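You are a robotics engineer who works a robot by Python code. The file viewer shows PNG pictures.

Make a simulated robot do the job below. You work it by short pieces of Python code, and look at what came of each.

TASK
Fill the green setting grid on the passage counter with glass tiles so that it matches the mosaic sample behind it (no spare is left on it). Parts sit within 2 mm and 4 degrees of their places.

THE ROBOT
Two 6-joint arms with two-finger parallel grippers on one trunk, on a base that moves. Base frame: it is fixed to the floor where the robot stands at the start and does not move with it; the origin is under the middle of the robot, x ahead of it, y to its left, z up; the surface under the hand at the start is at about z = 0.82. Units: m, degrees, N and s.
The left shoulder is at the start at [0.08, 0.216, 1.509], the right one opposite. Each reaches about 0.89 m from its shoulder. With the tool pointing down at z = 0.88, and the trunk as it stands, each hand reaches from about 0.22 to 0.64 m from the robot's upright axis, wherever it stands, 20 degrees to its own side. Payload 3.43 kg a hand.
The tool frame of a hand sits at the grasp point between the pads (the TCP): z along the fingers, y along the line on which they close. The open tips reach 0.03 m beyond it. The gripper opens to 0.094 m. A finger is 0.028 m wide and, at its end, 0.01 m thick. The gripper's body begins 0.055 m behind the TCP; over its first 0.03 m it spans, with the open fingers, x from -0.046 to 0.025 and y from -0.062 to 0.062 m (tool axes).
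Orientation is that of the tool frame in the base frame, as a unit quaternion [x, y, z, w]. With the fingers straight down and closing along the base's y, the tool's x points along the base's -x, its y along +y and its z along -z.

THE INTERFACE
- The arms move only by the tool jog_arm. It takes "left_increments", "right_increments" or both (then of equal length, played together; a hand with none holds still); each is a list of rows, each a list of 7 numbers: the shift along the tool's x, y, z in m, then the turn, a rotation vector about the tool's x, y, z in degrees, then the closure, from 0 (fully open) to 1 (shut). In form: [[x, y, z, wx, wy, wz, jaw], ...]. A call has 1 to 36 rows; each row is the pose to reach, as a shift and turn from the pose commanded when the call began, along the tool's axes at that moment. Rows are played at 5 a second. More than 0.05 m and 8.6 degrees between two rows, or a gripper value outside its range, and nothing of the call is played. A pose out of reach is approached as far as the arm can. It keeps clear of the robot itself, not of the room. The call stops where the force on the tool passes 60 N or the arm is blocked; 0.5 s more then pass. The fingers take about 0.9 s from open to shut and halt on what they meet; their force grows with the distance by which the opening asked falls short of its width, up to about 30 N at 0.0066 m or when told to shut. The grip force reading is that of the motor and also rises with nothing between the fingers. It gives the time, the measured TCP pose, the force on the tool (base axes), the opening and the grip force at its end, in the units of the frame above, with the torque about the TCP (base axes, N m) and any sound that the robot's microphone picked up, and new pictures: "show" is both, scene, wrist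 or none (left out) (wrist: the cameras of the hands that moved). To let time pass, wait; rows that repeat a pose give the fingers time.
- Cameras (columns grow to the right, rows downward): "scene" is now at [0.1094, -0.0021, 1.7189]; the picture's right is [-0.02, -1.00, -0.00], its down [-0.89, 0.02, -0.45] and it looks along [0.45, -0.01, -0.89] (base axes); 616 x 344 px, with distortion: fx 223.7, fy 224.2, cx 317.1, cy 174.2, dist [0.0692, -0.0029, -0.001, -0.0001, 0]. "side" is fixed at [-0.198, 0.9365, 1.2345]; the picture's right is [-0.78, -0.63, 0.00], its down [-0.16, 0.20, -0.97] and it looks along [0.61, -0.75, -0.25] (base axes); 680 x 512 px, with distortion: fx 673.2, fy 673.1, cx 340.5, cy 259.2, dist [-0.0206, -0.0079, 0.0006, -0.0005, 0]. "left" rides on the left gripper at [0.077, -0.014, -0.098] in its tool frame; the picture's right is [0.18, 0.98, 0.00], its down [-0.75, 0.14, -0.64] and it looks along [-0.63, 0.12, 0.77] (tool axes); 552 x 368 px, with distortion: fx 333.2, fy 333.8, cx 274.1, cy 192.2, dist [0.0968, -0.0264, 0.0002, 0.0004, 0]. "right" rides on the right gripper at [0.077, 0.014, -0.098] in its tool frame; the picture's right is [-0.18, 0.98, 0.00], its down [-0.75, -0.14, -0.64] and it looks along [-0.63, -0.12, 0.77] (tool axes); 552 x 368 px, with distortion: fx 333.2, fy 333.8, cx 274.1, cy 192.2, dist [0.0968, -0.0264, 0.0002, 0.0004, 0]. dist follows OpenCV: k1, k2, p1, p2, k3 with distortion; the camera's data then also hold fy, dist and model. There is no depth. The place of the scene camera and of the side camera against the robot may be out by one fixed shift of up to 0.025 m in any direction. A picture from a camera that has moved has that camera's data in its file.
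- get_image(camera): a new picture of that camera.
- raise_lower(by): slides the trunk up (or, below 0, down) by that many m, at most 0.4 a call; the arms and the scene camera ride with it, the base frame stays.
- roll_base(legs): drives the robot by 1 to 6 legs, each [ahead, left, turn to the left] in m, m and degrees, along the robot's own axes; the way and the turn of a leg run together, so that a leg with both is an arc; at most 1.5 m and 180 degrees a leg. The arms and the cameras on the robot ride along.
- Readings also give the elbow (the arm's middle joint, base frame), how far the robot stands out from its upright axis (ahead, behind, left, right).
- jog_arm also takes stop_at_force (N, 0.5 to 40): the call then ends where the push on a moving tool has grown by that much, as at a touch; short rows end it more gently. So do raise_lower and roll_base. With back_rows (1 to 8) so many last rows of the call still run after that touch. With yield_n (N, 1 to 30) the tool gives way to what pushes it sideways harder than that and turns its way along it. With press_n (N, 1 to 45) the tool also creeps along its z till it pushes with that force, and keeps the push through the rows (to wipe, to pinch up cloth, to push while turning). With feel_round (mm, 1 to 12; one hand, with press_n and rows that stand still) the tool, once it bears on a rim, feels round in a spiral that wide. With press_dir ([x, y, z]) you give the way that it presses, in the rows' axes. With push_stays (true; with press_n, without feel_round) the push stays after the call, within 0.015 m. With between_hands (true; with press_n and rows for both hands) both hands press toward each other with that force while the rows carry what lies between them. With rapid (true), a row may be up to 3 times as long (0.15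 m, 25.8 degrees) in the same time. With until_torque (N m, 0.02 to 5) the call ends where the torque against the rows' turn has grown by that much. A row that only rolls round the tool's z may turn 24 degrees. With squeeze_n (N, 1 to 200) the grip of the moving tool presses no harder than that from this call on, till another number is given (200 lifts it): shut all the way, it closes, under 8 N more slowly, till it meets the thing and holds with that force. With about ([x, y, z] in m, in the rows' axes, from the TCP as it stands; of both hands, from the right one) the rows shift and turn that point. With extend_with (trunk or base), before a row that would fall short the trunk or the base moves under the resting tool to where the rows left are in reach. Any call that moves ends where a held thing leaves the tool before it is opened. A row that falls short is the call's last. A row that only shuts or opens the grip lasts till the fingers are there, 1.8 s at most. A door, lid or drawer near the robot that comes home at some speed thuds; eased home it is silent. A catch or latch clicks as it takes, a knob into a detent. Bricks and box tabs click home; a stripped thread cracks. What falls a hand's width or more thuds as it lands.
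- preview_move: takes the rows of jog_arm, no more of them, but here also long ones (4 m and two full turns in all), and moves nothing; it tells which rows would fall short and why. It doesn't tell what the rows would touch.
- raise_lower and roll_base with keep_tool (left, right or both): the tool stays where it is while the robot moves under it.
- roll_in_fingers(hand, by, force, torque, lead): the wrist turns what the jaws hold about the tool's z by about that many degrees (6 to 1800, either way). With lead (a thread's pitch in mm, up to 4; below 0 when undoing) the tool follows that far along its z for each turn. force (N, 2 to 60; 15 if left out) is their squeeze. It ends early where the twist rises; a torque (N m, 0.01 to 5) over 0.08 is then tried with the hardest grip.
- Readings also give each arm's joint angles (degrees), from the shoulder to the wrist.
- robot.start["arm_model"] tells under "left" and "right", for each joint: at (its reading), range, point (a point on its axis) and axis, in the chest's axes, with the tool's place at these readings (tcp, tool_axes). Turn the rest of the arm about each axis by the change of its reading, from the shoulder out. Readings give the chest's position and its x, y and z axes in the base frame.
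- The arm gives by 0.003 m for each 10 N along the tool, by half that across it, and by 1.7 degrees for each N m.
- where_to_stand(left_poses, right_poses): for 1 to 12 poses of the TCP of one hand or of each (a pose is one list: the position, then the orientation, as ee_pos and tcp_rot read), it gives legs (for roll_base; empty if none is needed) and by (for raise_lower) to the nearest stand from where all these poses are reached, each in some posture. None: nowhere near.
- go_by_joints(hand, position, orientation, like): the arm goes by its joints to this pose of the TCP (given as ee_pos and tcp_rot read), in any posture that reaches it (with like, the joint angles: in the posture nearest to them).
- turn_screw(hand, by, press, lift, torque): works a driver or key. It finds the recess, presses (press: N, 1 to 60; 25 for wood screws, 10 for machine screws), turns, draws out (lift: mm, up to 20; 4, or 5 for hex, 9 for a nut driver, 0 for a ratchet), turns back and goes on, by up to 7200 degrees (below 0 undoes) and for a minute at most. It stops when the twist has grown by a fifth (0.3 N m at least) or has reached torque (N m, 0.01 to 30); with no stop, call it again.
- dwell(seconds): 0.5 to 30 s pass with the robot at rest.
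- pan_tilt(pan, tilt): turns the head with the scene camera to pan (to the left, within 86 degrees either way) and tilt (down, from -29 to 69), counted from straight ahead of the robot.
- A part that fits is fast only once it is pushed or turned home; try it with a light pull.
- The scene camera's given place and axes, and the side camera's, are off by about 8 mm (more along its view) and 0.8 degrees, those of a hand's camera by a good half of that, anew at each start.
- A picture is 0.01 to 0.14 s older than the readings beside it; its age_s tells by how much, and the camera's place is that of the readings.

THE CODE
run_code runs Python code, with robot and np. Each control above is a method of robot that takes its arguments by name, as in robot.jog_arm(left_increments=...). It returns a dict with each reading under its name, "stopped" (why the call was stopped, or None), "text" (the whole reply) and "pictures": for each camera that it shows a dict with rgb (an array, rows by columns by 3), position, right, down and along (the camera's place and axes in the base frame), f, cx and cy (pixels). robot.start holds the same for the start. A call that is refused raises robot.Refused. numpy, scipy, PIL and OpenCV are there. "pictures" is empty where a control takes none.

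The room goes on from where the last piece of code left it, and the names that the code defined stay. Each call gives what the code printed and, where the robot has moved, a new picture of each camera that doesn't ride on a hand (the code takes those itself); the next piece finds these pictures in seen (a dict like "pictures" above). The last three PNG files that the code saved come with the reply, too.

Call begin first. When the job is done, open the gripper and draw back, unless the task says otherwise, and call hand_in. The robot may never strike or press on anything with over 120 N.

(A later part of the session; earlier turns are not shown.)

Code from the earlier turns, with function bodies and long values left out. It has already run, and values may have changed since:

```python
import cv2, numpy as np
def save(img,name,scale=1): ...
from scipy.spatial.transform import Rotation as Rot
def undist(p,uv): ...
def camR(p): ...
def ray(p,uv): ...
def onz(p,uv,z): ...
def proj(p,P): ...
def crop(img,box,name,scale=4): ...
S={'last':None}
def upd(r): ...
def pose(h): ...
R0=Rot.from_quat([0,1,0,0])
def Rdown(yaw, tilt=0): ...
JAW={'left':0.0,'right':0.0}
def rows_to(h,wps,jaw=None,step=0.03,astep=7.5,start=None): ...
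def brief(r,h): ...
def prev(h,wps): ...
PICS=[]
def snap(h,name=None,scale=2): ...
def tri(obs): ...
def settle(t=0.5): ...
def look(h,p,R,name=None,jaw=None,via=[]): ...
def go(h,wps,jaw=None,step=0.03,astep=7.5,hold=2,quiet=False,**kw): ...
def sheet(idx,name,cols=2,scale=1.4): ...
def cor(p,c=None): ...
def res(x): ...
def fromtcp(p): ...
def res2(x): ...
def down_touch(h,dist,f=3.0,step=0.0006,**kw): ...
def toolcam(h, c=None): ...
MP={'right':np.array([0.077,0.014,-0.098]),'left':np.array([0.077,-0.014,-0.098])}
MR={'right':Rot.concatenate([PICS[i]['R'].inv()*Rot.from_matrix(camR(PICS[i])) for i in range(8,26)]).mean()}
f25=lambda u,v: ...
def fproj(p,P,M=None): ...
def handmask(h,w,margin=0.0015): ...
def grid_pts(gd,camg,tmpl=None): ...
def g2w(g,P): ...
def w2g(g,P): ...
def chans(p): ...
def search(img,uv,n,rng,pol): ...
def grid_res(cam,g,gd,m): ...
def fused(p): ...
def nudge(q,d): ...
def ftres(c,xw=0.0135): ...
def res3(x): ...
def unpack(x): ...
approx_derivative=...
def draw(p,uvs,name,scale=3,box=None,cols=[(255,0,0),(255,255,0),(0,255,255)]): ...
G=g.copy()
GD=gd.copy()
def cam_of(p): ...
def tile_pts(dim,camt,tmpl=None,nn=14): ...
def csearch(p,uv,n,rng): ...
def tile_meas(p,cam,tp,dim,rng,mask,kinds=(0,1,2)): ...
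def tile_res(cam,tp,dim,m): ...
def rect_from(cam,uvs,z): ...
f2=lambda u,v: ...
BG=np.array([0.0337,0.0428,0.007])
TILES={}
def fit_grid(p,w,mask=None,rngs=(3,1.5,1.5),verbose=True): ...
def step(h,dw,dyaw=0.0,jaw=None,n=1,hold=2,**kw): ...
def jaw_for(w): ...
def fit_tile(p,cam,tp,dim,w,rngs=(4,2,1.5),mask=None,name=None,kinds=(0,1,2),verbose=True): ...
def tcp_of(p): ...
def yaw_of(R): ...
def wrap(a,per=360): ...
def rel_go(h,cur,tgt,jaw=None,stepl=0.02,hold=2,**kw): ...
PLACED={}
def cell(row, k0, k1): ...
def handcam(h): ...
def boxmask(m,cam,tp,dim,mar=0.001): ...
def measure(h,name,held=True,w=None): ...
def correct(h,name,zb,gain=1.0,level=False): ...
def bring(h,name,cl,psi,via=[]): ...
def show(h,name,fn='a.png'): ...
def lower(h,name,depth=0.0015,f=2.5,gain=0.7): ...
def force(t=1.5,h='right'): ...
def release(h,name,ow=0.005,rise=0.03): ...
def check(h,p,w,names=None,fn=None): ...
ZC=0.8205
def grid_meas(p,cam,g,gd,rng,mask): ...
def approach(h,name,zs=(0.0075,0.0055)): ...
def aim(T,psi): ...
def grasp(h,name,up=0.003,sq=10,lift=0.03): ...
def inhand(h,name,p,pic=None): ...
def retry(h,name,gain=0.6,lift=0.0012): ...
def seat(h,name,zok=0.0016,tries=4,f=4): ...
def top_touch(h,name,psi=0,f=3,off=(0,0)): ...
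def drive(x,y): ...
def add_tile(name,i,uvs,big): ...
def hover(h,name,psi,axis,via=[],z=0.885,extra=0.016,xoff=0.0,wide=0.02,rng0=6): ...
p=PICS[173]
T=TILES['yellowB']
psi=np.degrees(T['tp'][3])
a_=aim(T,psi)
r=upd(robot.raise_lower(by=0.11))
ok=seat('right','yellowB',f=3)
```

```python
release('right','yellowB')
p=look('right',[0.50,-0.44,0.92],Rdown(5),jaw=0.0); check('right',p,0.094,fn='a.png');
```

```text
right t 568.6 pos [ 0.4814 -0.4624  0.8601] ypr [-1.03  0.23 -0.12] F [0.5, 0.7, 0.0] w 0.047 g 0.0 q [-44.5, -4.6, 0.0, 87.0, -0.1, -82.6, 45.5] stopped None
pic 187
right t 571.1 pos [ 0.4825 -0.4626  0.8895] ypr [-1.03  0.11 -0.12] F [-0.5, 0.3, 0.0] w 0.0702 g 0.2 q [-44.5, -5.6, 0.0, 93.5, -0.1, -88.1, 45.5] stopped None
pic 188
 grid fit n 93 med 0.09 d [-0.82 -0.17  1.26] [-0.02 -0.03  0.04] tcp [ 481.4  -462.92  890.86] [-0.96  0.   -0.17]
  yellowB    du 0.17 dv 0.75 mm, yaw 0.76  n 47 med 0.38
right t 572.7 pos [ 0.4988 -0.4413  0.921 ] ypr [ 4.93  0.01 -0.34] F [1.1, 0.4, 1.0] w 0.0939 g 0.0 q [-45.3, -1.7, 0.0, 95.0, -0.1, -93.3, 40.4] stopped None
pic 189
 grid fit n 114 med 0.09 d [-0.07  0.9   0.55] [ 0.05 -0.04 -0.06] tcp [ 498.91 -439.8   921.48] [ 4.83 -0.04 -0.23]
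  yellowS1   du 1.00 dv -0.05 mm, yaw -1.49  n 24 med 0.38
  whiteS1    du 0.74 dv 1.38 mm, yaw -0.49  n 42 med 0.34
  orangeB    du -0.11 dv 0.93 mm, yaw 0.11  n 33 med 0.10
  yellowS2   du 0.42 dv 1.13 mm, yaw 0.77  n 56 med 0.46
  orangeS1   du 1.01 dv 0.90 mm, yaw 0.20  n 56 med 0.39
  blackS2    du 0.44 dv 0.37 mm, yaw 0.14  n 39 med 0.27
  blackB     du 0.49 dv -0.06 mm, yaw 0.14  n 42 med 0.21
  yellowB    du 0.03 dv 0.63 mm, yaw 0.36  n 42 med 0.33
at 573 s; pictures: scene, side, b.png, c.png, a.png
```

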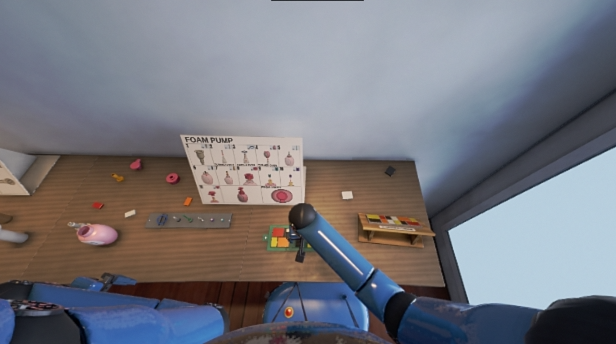

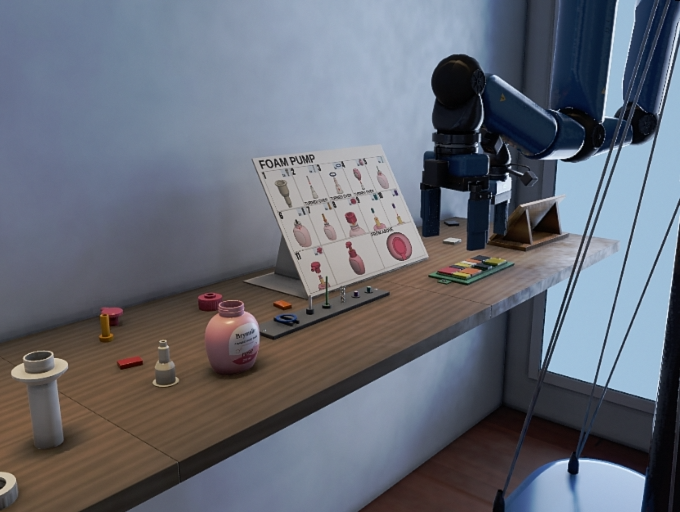

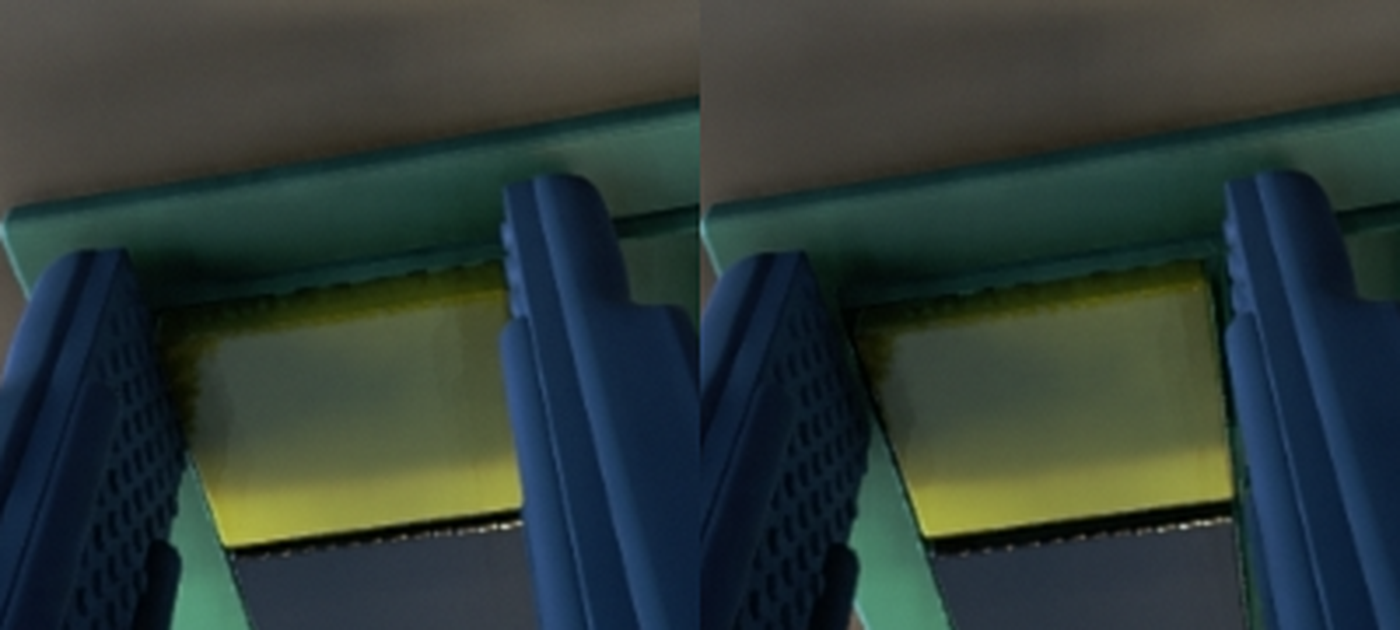

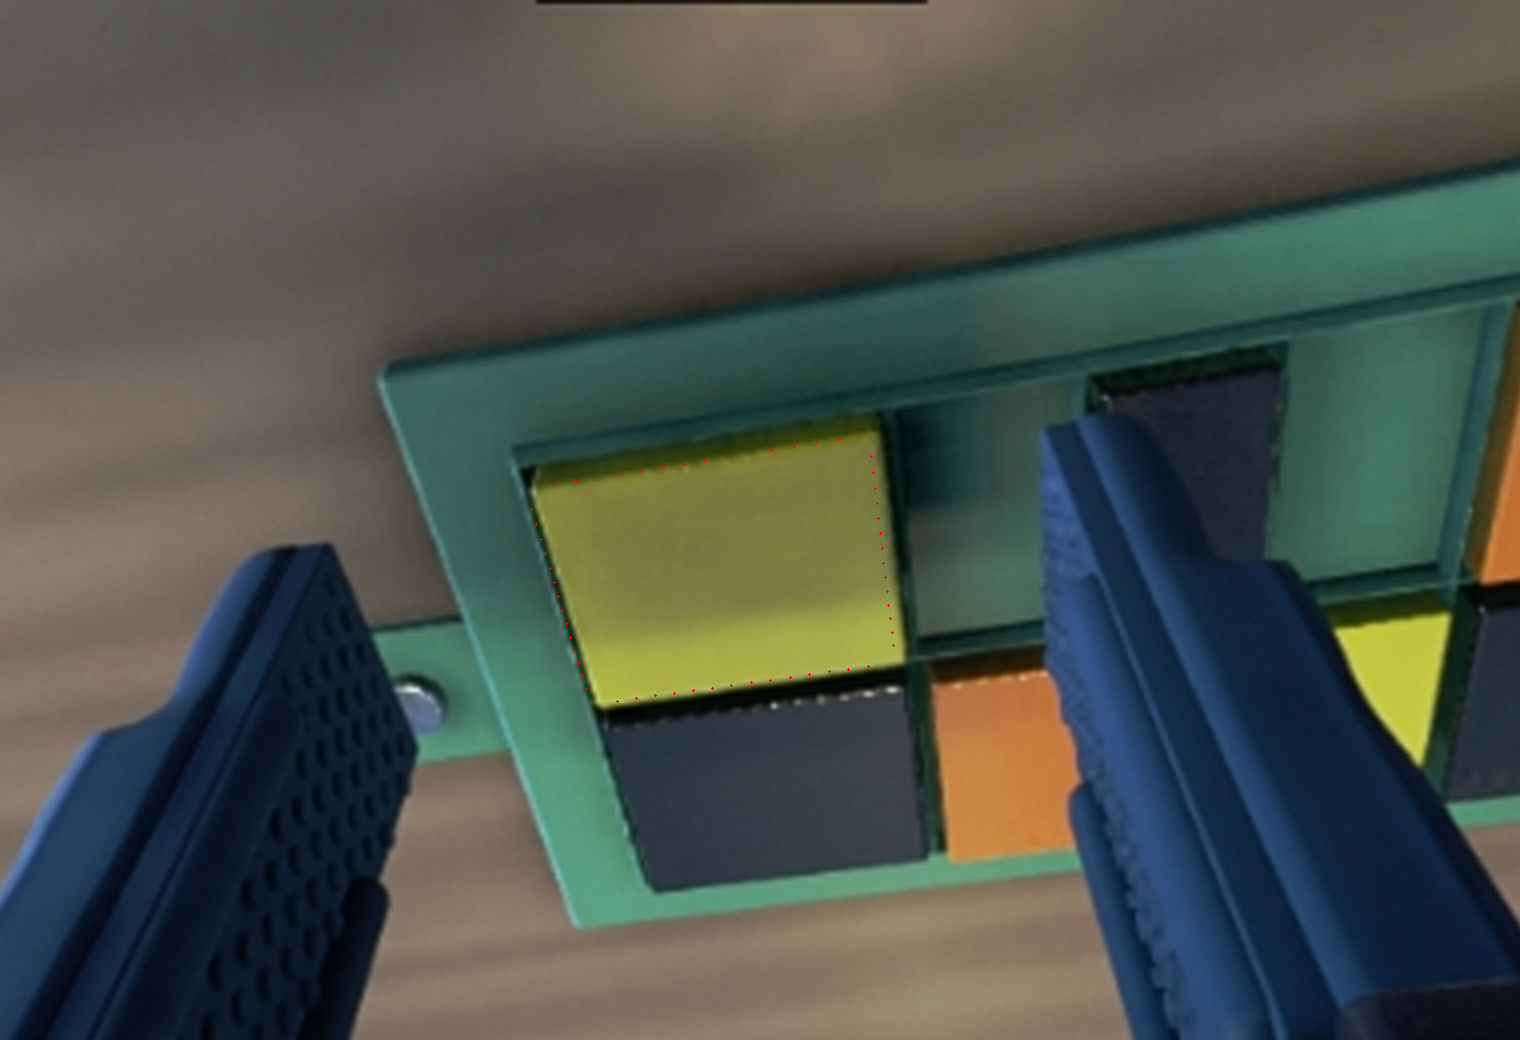

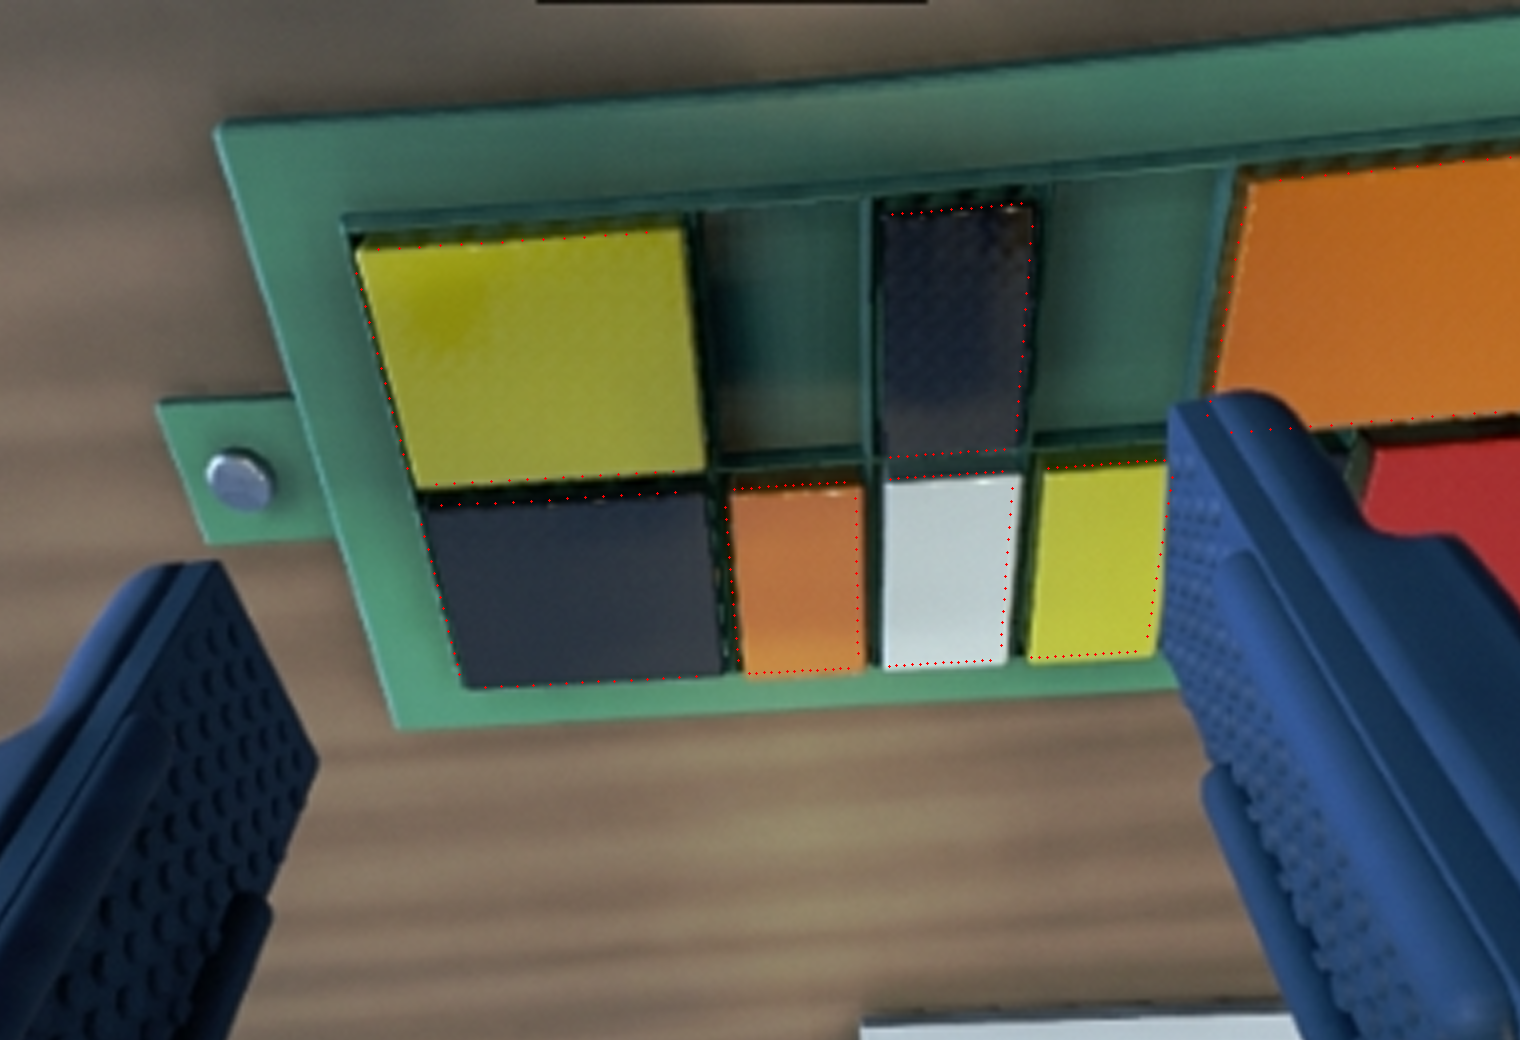

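```python
def survey(base_ok=True):
    n0=len(PICS); V=[([0.50,-0.395,0.95],10),([0.505,-0.43,0.89],0),([0.505,-0.365,0.89],0),([0.52,-0.42,0.93],55),([0.515,-0.44,0.92],95),([0.52,-0.39,0.93],30),([0.52,-0.37,0.93],-40),([0.52,-0.35,0.93],-80),([0.52,-0.42,0.89],-85),([0.53,-0.38,0.93],-125)]
    for p_,ps in V:
        go('right',[(p_,Rdown(ps))],jaw=0.0,quiet=True); settle(); snap('right')
    return list(range(n0,len(PICS)))
def joint_fit(idx,names,verbose=True):
    FU={i:fused(PICS[i]) for i in idx}; mk0=handmask('right',0.094,0.002); nt=len(names)
    x=np.zeros(4*nt+6*len(idx))   # du,dv,dz,yaw per tile; pose per picture
    def tps(x): return [np.r_[g2w(G,PLACED[n]['cell']+x[4*j:4*j+3]),G[3]+x[4*j+3]] for j,n in enumerate(names)]
    for rng in(3,2,1.5):
        ME=[]
        for k,i in enumerate(idx):
            cam=cor(nudge(FU[i],x[4*nt+6*k:4*nt+6*k+6])); mk=mk0.copy()
            for n,tp in zip(names,tps(x)): boxmask(mk,cam,tp,PLACED[n]['dim'],0.0003)
            gm=grid_meas(PICS[i],cam,G,GD,rng,mk)
            tm=[tile_meas(PICS[i],cam,tp,PLACED[n]['dim'],rng,mk0,kinds=(0,2)) for n,tp in zip(names,tps(x))]
            ME.append((gm,tm))
        def pres(x,k):
            cam=cor(nudge(FU[idx[k]],x[4*nt+6*k:4*nt+6*k+6])); gm,tm=ME[k]
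            return np.concatenate([grid_res(cam,G,GD,gm)]+[tile_res(cam,tp,PLACED[n]['dim'],m)*0.6 for n,tp,m in zip(names,tps(x),tm) if len(m['idx'])])
        for it in range(2):
            H=np.zeros((len(x),len(x)));b=np.zeros(len(x)); meds=[]
            for k in range(len(idx)):
                f=pres(x,k); J=np.zeros((len(f),len(x)))
                for c in range(4*nt+6*k,4*nt+6*k+6):
                    xx=x.copy(); xx[c]+=1e-6; J[:,c]=(pres(xx,k)-f)/1e-6
                gm,tm=ME[k]; owner=np.concatenate([np.full(len(gm['idx']),-1)]+[np.full(len(m['idx']),j) for j,m in enumerate(tm)])
                for c in range(4):
                    xx=x.copy(); xx[c:4*nt:4]+=1e-6; d=(pres(xx,k)-f)/1e-6
                    s_=owner>=0; J[np.where(s_)[0],4*owner[s_]+c]=d[s_]
                w=1/(1+(f/0.6)**2); H+=J.T@(J*w[:,None]); b+=J.T@(f*w); meds.append(np.median(np.abs(f)))
            pr=1/np.r_[[0.003,0.003,0.003,0.1]*nt,[0.0006,0.0006,0.0006,0.002,0.002,0.002]*len(idx)]**2
            x=x-np.linalg.solve(H+np.diag(pr),b+pr*x)
    if verbose:
        print('median px',np.round(meds,2))
        for j,n in enumerate(names): print('  %-9s du %5.2f dv %5.2f dz %5.2f mm  yaw %5.2f'%(n,*(x[4*j:4*j+3]*1000),np.degrees(x[4*j+3])))
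    return dict(zip(names,tps(x))),[cor(nudge(FU[i],x[4*nt+6*k:4*nt+6*k+6])) for k,i in enumerate(idx)]
go('right',[([0.52,-0.43,0.98],Rdown(5))],quiet=True)
drive(0.13,-0.35)
idx=survey()
FIT,cams=joint_fit(idx,list(PLACED))
sheet([idx[0],idx[4],idx[7],idx[9]],'a.png')
```

```text
base [0.1304, -0.3521, -0.1] None
right t 575.8 pos [ 0.4738 -0.3084  0.9802] ypr [ 4.81 -0.12  0.22] F [0.7, -0.3, 0.6] w 0.0939 g 0.0 q [-44.0, 1.8, 0.0, 101.6, 0.3, -103.1, 39.3] stopped None
pic 190
pic 191
pic 192
pic 193
pic 194
pic 195
pic 196
pic 197
pic 198
pic 199
median px [0.15 0.22 0.19 0.15 0.15 0.18 0.18 0.17 0.16 0.16]
  blackS1   du  0.04 dv -0.01 dz  1.43 mm  yaw  0.58
  yellowS1  du  0.13 dv  0.23 dz  1.63 mm  yaw  0.15
  whiteS1   du -0.04 dv  0.22 dz  1.68 mm  yaw -0.35
  redB      du  0.31 dv -0.20 dz  1.26 mm  yaw  0.08
  orangeB   du -0.14 dv -0.74 dz  1.49 mm  yaw  0.13
  yellowS2  du  0.17 dv -0.48 dz  1.32 mm  yaw  0.61
  orangeS1  du  0.15 dv  0.44 dz  1.68 mm  yaw  0.21
  blackS2   du -0.27 dv -0.08 dz  0.98 mm  yaw -0.19
  blackB    du -0.40 dv  0.50 dz  1.37 mm  yaw  0.31
  yellowB   du -0.26 dv  0.78 dz  1.64 mm  yaw  0.54
at 598 s; pictures: scene, side, a.png
```

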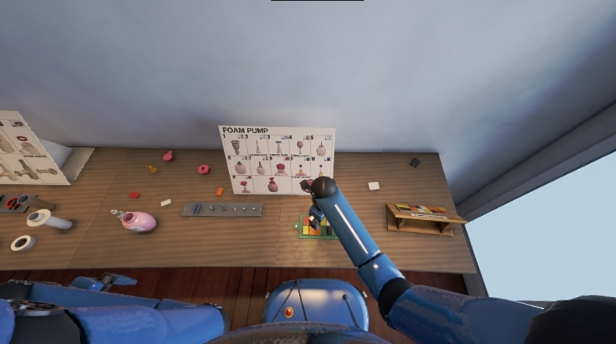

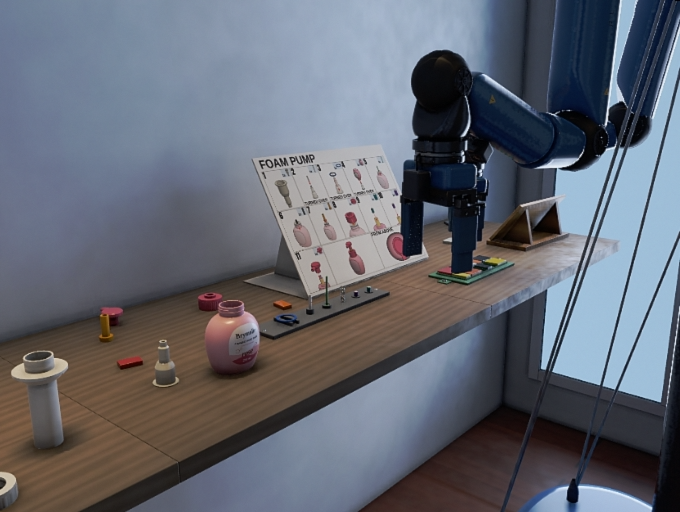

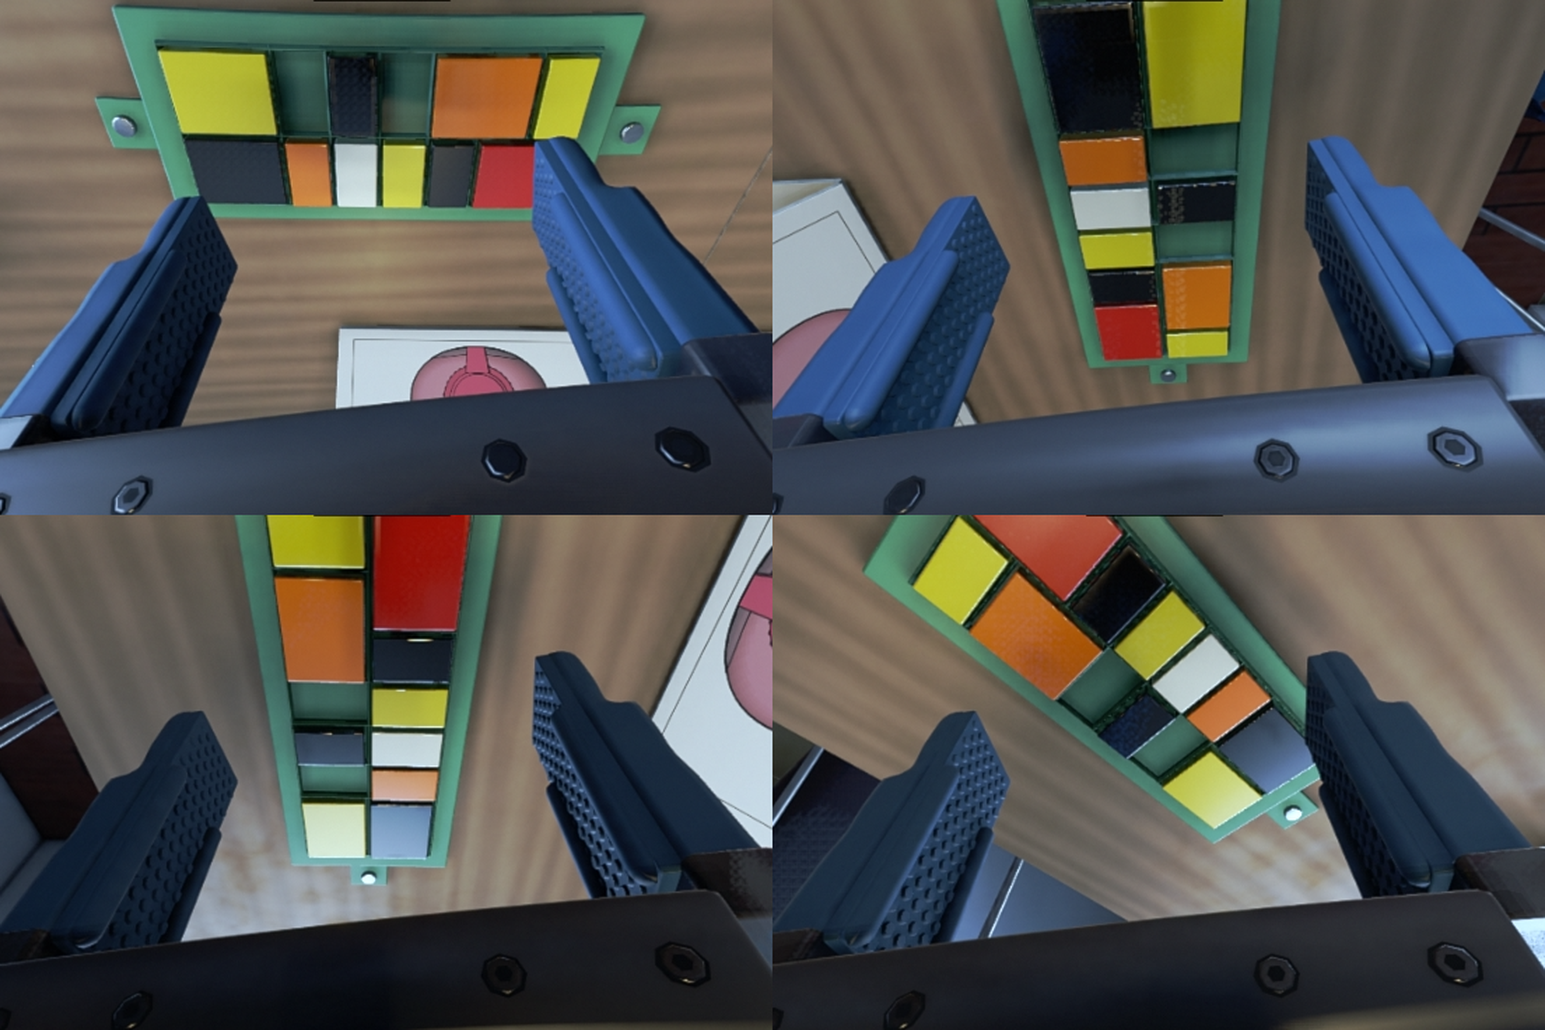

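```python
for n in FIT: PLACED[n]['fit']=FIT[n].copy()
go('right',[([0.50,-0.36,0.98],Rdown(-90)),([0.48,-0.36,1.02],Rdown(-55))],quiet=True)
r=upd(robot.pan_tilt(pan=85,tilt=15)); save(r['pictures']['scene']['rgb'],'a.png',2.2)
print(proj(r['pictures']['scene'],[[-0.198,0.9365,1.2345],[-0.198,0.9365,0.0]])*2.2)
r=upd(robot.pan_tilt(pan=0,tilt=60))
p=snap('left','b.png')
```

```text
[[508.95982329 489.93118107]
 [540.55840198 872.87434045]]
pic 200
at 605 s; pictures: scene, side, a.png, b.png
```

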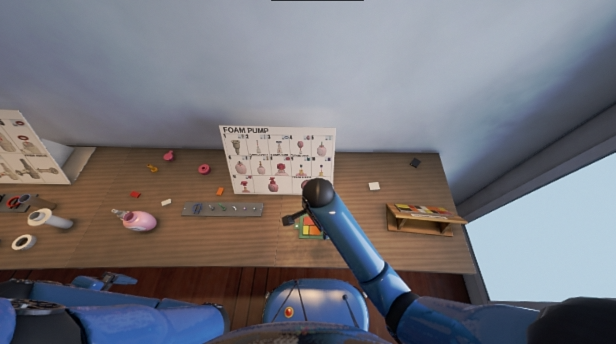

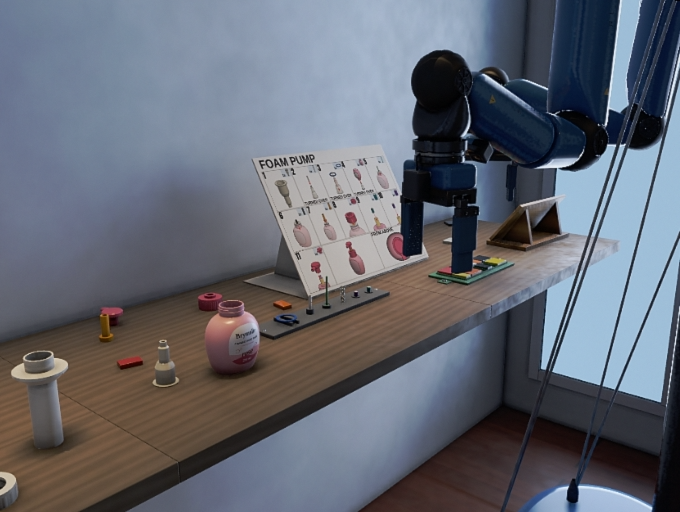

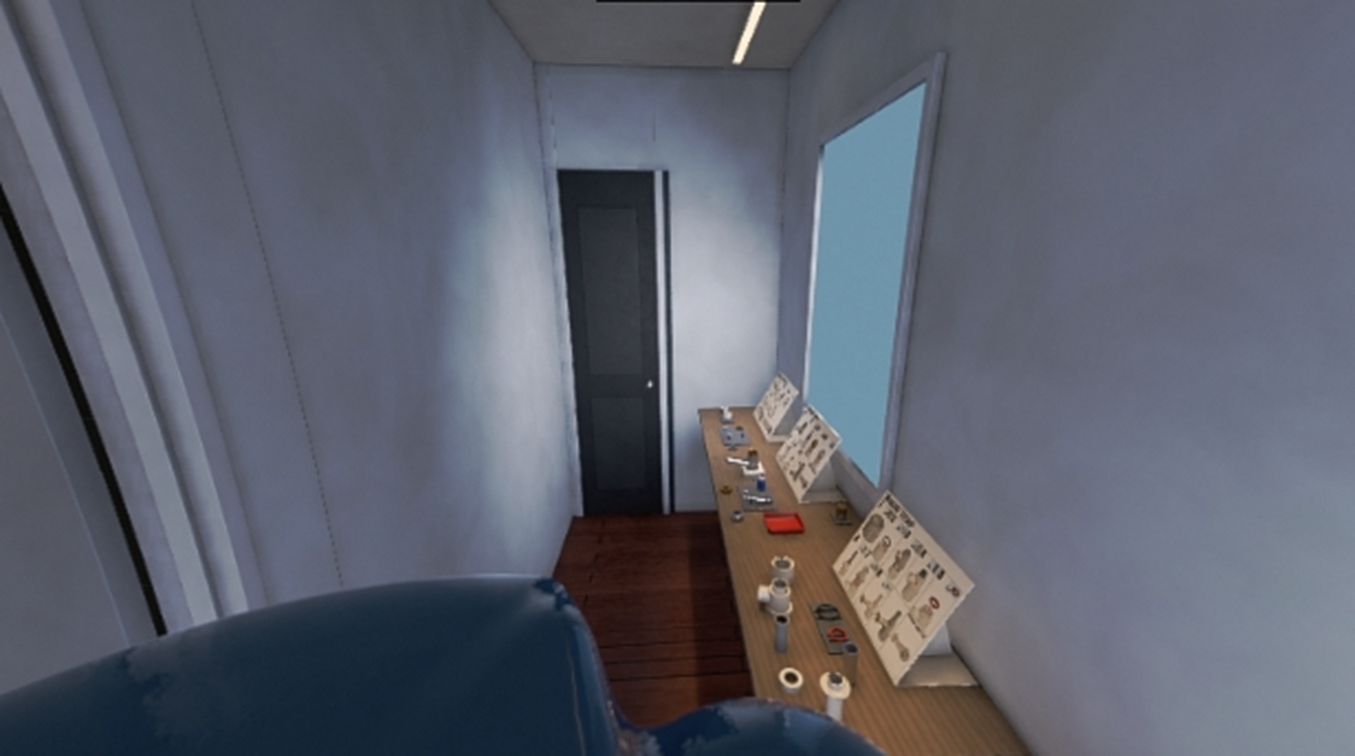

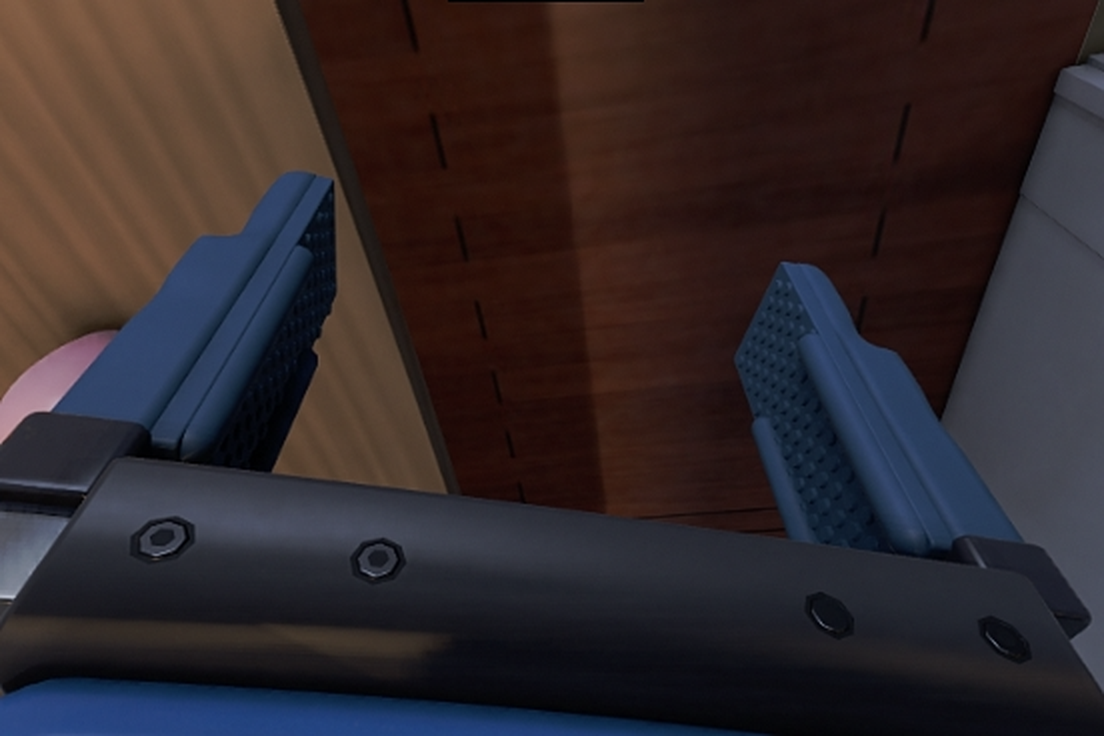

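```python
print('rear wall',onz(PICS[200],[f2(1000,268),f2(945,412),f2(1055,95)],0).round(3),S['last']['stands out'])
go('right',[([0.48,-0.52,1.02],Rdown(-55))],quiet=True,jaw=0.0)
drive(0.14,0.50)
look('right',[0.61,0.27,1.0],Rdown(-58),'a.png')
look('right',[0.64,0.40,1.0],Rdown(30),'b.png')
```

```text
rear wall [[-0.464  0.875  0.   ]
 [-0.443  1.236  0.   ]
 [-0.462  0.568  0.   ]] [0.407, 0.347, 0.57, 0.352]
base [0.1407, 0.5106, 0.0] None
right t 612.2 pos [0.4866 0.3356 1.0184] ypr [-5.503e+01  1.000e-01 -5.000e-02] F [0.3, -0.1, -0.2] w 0.0939 g 0.2 q [-9.4, -12.0, 0.0, 122.6, 0.0, -110.6, 64.5] stopped None
right t 614.5 pos [0.6089 0.2708 1.0002] ypr [-57.9   -0.06  -0.1 ] F [0.6, 0.5, -0.9] w 0.0939 g 0.1 q [3.1, 6.1, 0.0, 100.2, -0.1, -106.3, 54.8] stopped None
pic 201
right t 617.9 pos [0.6395 0.4003 0.9995] ypr [29.43  0.11  0.03] F [0.0, -0.4, 0.1] w 0.0939 g 0.1 q [-14.3, 13.1, 0.0, 91.0, 0.0, -104.1, -15.2] stopped None
pic 202
at 618 s; pictures: scene, side, a.png, b.png
```

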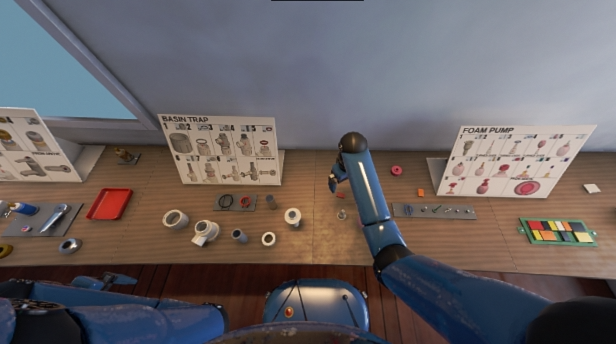

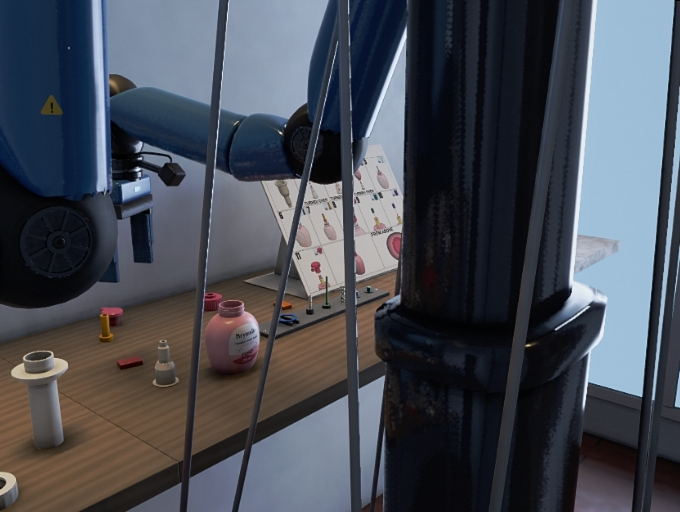

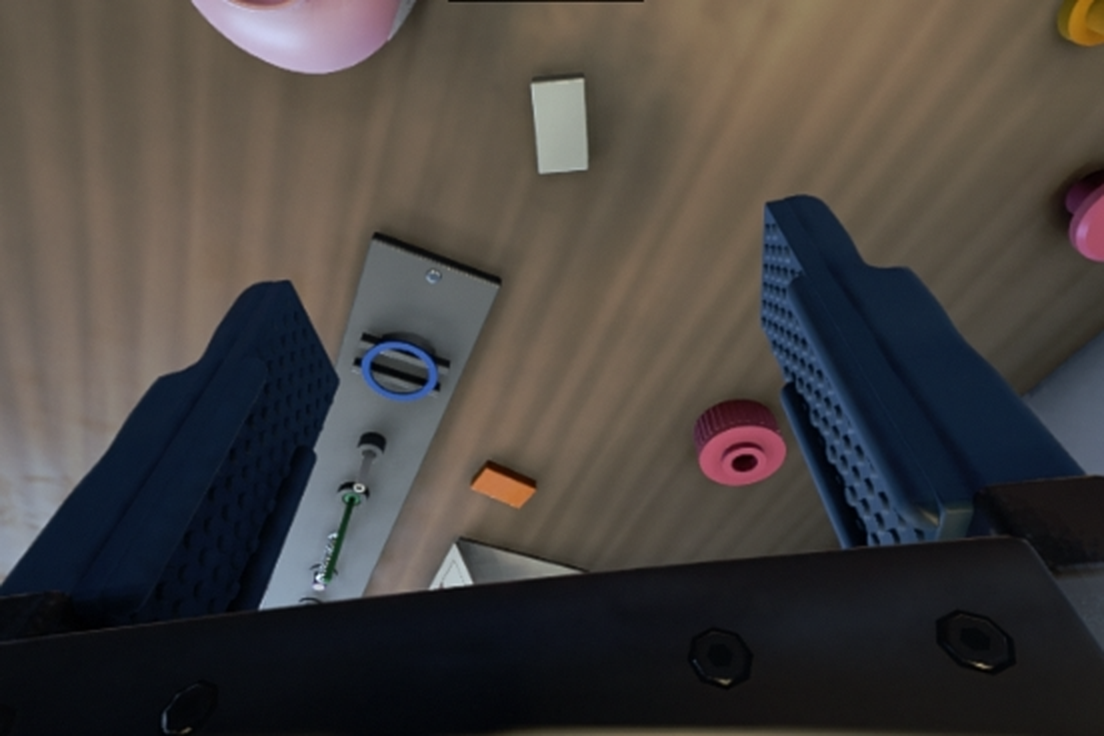

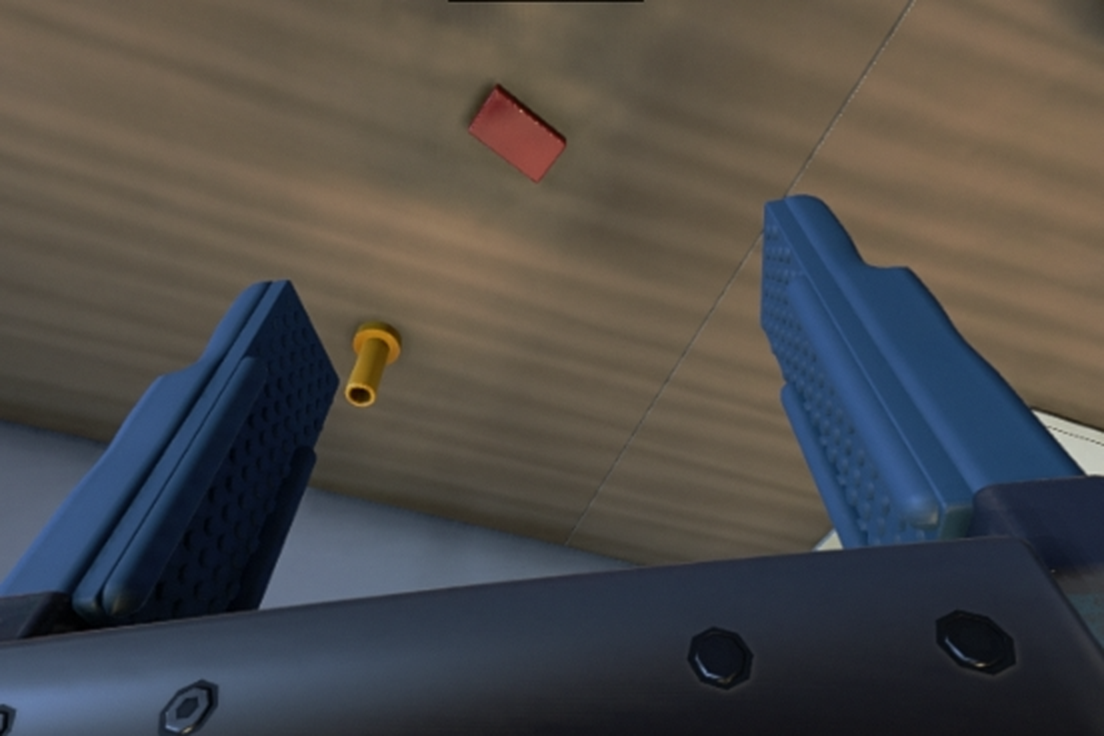

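```python
add_tile('whiteS2',201,[(531,83),(584,78),(588,170),(539,174)],False)
add_tile('redS',202,[(497,88),(566,146),(537,182),(468,130)],False)
go('right',[([0.625,0.265,1.0],Rdown(-60))],quiet=True,jaw=jaw_for(0.04))
hover('right','whiteS2',-60,1,wide=0.004)
grasp('right','whiteS2',up=0.005,sq=12)
```

```text
whiteS2 size by corners 34.1 x 19.8
 tile fit n 42 med 0.16 pose [0.6214 0.2615 0.8205] -62.98 moved [-0.12 -0.02] 0.22
redS size by corners 33.3 x 18.8
 tile fit n 52 med 0.16 pose [0.659  0.3977 0.8205] 72.12 moved [0.49 0.27] 1.01
pic 203
 tile fit n 70 med 0.2 pose [0.6216 0.2609 0.8205] -63.09 moved [ 0.17 -0.59] -0.1
right t 624.1 pos [0.6217 0.2622 0.8664] ypr [-62.93  -0.29   0.18] F [-0.5, -0.4, 0.1] w 0.0359 g 0.1 q [4.3, 9.1, 0.0, 72.0, -0.2, -80.8, 58.7] stopped None
pic 204
 tile fit n 70 med 0.32 pose [0.6223 0.2614 0.8205] -63.07 moved [0.67 0.51] 0.01
 offset mm [ 0.26 -0.53] dyaw -0.17
right t 629.4 pos [0.6224 0.2604 0.8499] ypr [-6.319e+01  2.600e-01 -2.000e-02] F [-0.2, 0.1, 0.4] w 0.0359 g 0.1 q [4.6, 10.4, 0.0, 67.4, 0.1, -77.8, 58.6] stopped stopped in row 19 (right hand): the force on the tool changed by as much as was asked; the commanded pose now lies on the row's line, as far along as the tool got
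right t 631.0 pos [0.6201 0.2612 0.8548] ypr [-6.319e+01  2.600e-01 -2.000e-02] F [0.3, -0.2, -0.4] w 0.0359 g 0.1 q [4.6, 9.9, 0.0, 68.9, 0.2, -78.9, 58.6] stopped None
pic 205
 tile fit n 64 med 0.32 pose [0.6213 0.2621 0.8205] -62.97 moved [-0.94  0.69] 0.1
right t 634.1 pos [0.6212 0.2611 0.8538] ypr [-6.319e+01  2.600e-01 -2.000e-02] F [-0.1, -0.1, 0.1] w 0.0197 g 10.2 q [4.6, 10.1, 0.0, 68.7, 0.1, -78.9, 58.6] stopped None
pic 206
right t 636.0 pos [0.6217 0.2599 0.8848] ypr [-6.319e+01  2.600e-01 -2.000e-02] F [0.1, 0.6, -0.4] w 0.0197 g 10.1 q [4.7, 8.7, 0.0, 76.0, 0.1, -84.8, 58.5] stopped None
pic 207
 in hand x 0.56 yaw 0.11 n 39 {0: (11, 0.69), 1: (15, 0.64), 2: (13, 1.71)}
 in hand x 0.56 yaw 0.11 n 39 {0: (11, 0.69), 1: (15, 0.64), 2: (13, 1.71)}
at 636 s; pictures: scene, side, a.png, b.png
```

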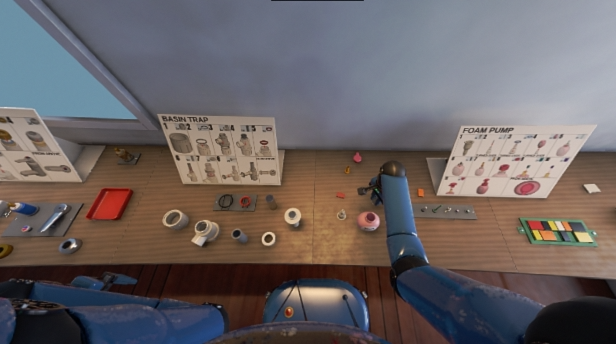

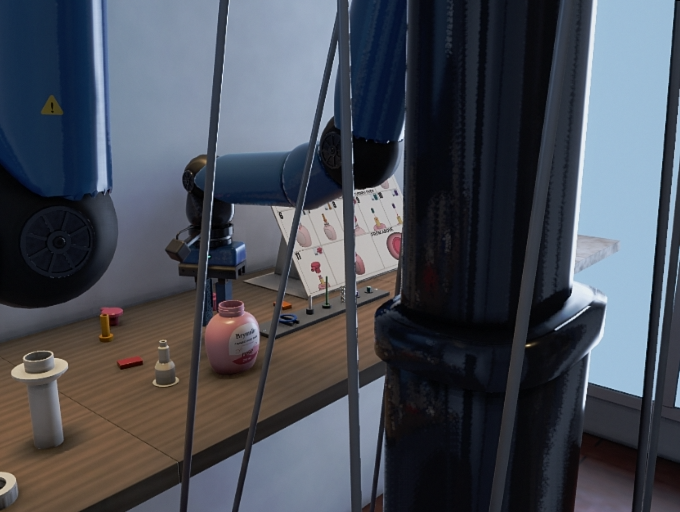

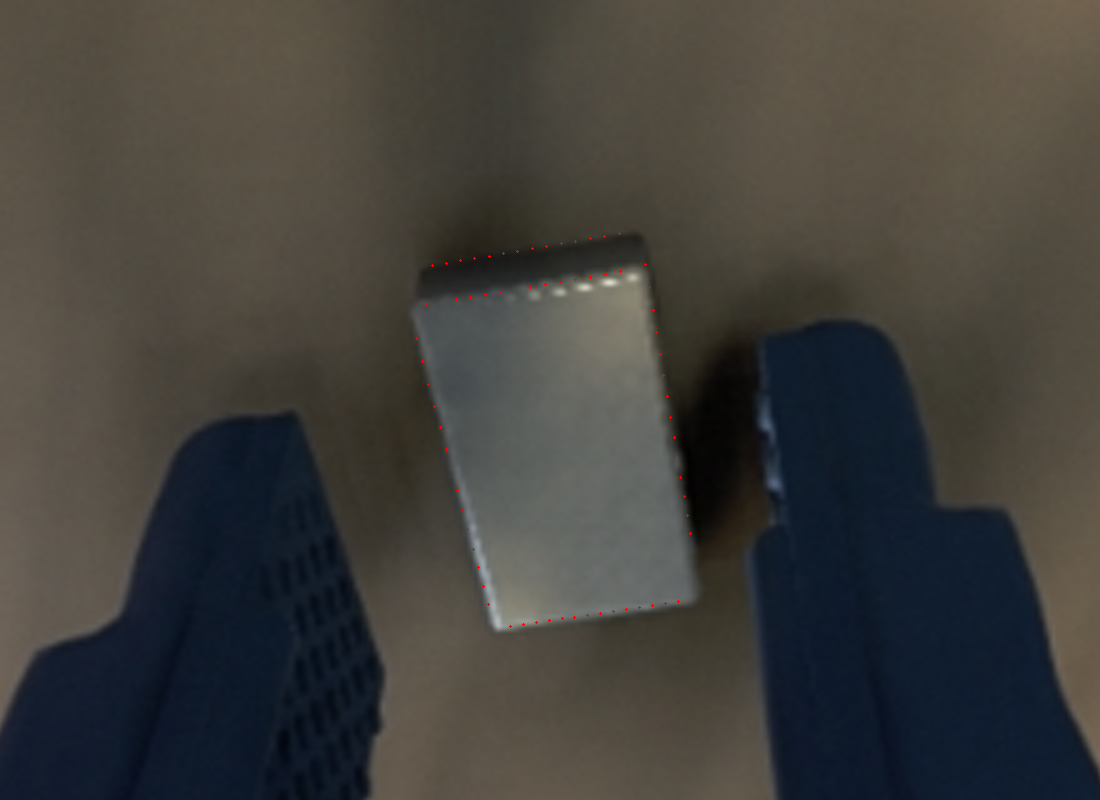

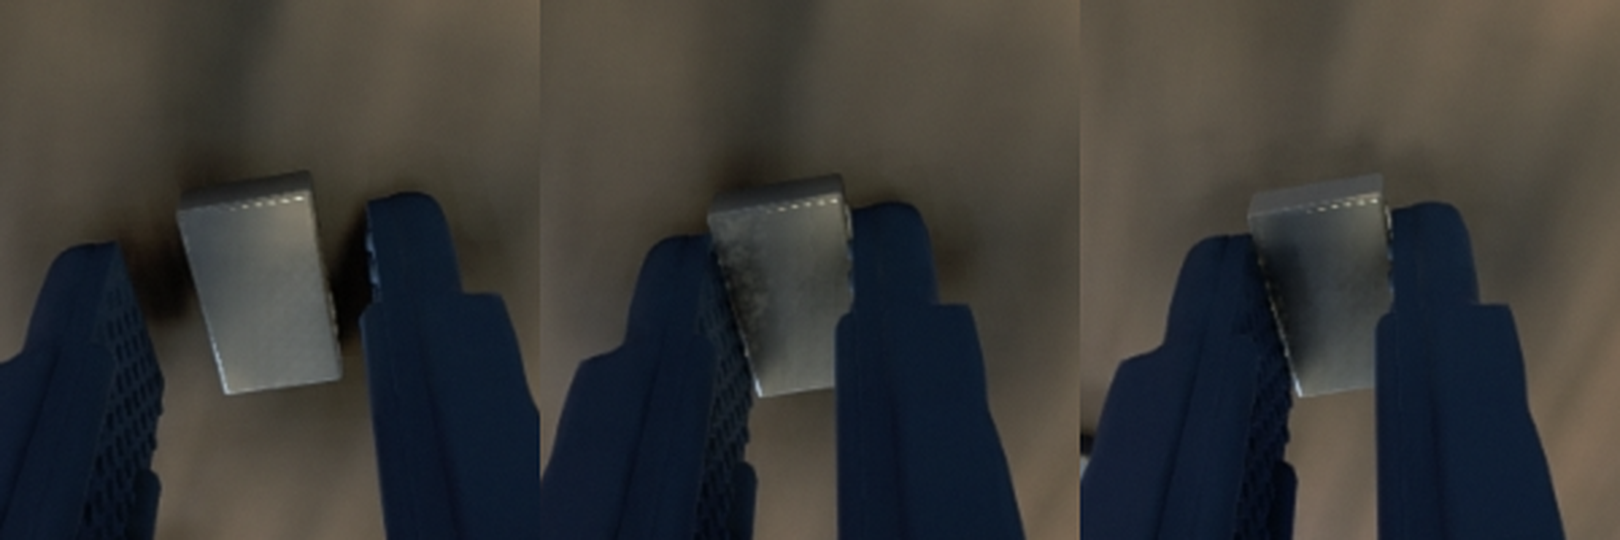

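```python
def fit_grid2(p,mk0,rngs=(3,2,1.5)):
    h=p['cam']; fu=fused(p); d=np.zeros(6); names=[n for n in PLACED if 'fit' in PLACED[n]]
    for rng in rngs:
        cam=cor(nudge(fu,d)); mk=mk0.copy()
        for n,Q in PLACED.items(): boxmask(mk,cam,Q.get('fit',Q['tp']),Q['dim'],0.0003)
        m=grid_meas(p,cam,G,GD,rng,mk)
        tm=[(n,tile_meas(p,cam,PLACED[n]['fit'],PLACED[n]['dim'],rng,mk0,kinds=(0,2))) for n in names]
        tm=[(n,t) for n,t in tm if len(t['idx'])]
        def fn(d):
            cam=cor(nudge(fu,d))
            return np.concatenate([grid_res(cam,G,GD,m)]+[tile_res(cam,PLACED[n]['fit'],PLACED[n]['dim'],t)*0.6 for n,t in tm]+[d[:3]/0.001,d[3:]/0.002])
        for it in range(3):
            f=fn(d); Jm=approx_derivative(fn,d,method='2-point',abs_step=1e-6,f0=f)
            wt=np.ones(len(f)); wt[:-6]=1/np.sqrt(1+(f[:-6]/0.5)**2)
            d=d-np.linalg.lstsq(Jm*wt[:,None],f*wt,rcond=None)[0]
    q=nudge(fu,d); M=Rot.from_matrix(camR(q))*MR[h].inv(); tcp=q['position']-M.apply(MP[h])
    return cor(q),tcp,M,m,fn(d)[:-6]
def measure(h,name,held=True,w=None):
    T=TILES[name]; p=snap(h); w=T['gw'] if w is None else w
    mk=handmask(h,w,0.003); boxmask(mk,handcam(h),T['ih'],T['dim'],0.002)
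    cam,t,M,m,r_=fit_grid2(p,mk)
    c=t+(M*R0.inv()).apply(T['ih'][:3]); yaw=yaw_of(M)+np.degrees(T['ih'][3])
    e=w2g(G,c)-T['cell']; ey=wrap(yaw-np.degrees(G[3]),180)
    print(' err mm',(e*1000).round(2),'yaw %.2f'%ey,'tilt',(M*R0.inv()).as_euler('ZYX',degrees=True)[1:].round(2),'n',len(r_),'med %.2f'%np.median(np.abs(r_)),'d',((cam['position']-cam_of(p)['position'])*1000).round(1))
    T['m']=dict(p=p,cam=cam,t=t,M=M,e=e,ey=ey,gm=m); return T['m']
go('right',[([0.622,0.255,0.98],Rdown(-63)),([0.50,0.19,0.98],Rdown(-20)),([0.48,0.18,0.96],Rdown(0))],quiet=True,step=0.02)
drive(0.13,-0.08)
bring('right','whiteS2',(-1,4,5),0)
approach('right','whiteS2')
show('right','whiteS2')
```

```text
base [0.1279, -0.0789, 0.1] None
right t 643.9 pos [ 0.4725 -0.4043  0.9601] ypr [ 0.   -0.11  0.  ] F [-0.5, -0.3, -0.3] w 0.0197 g 10.3 q [23.0, -11.5, 0.0, 111.7, 0.0, -100.1, -22.8] stopped None
 in hand x 0.56 yaw 0.11 n 39 {0: (11, 0.69), 1: (15, 0.64), 2: (13, 1.71)}
right t 646.6 pos [ 0.4979 -0.3844  0.8764] ypr [-0.92 -0.23 -0.11] F [-0.8, 0.3, 0.0] w 0.0197 g 10.0 q [17.5, -8.0, 0.0, 93.3, -0.1, -85.0, -16.4] stopped None
pic 208
 in hand x 0.15 yaw 0.01 n 38 {0: (10, 0.69), 1: (15, 0.17), 2: (13, 0.47)}
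pic 209
 err mm [ 0.53 -0.9  15.69] yaw 0.46 tilt [-0.24 -0.16] n 338 med 0.20 d [-0.2  0.5 -0.2]
pic 210
 err mm [-0.34 -0.22 10.5 ] yaw -0.12 tilt [0.26 0.31] n 327 med 0.20 d [-0.3 -0.3  0.7]
pic 211
 err mm [-0.02 -0.18  7.15] yaw -0.13 tilt [0.19 0.32] n 325 med 0.17 d [-0.9 -0.5 -0.1]
pic 212
 err mm [ 0.06 -0.17  4.89] yaw -0.12 tilt [0.25 0.32] n 328 med 0.19 d [-0.8 -1.  -0.6]
at 650 s; pictures: scene, side, a.png
```

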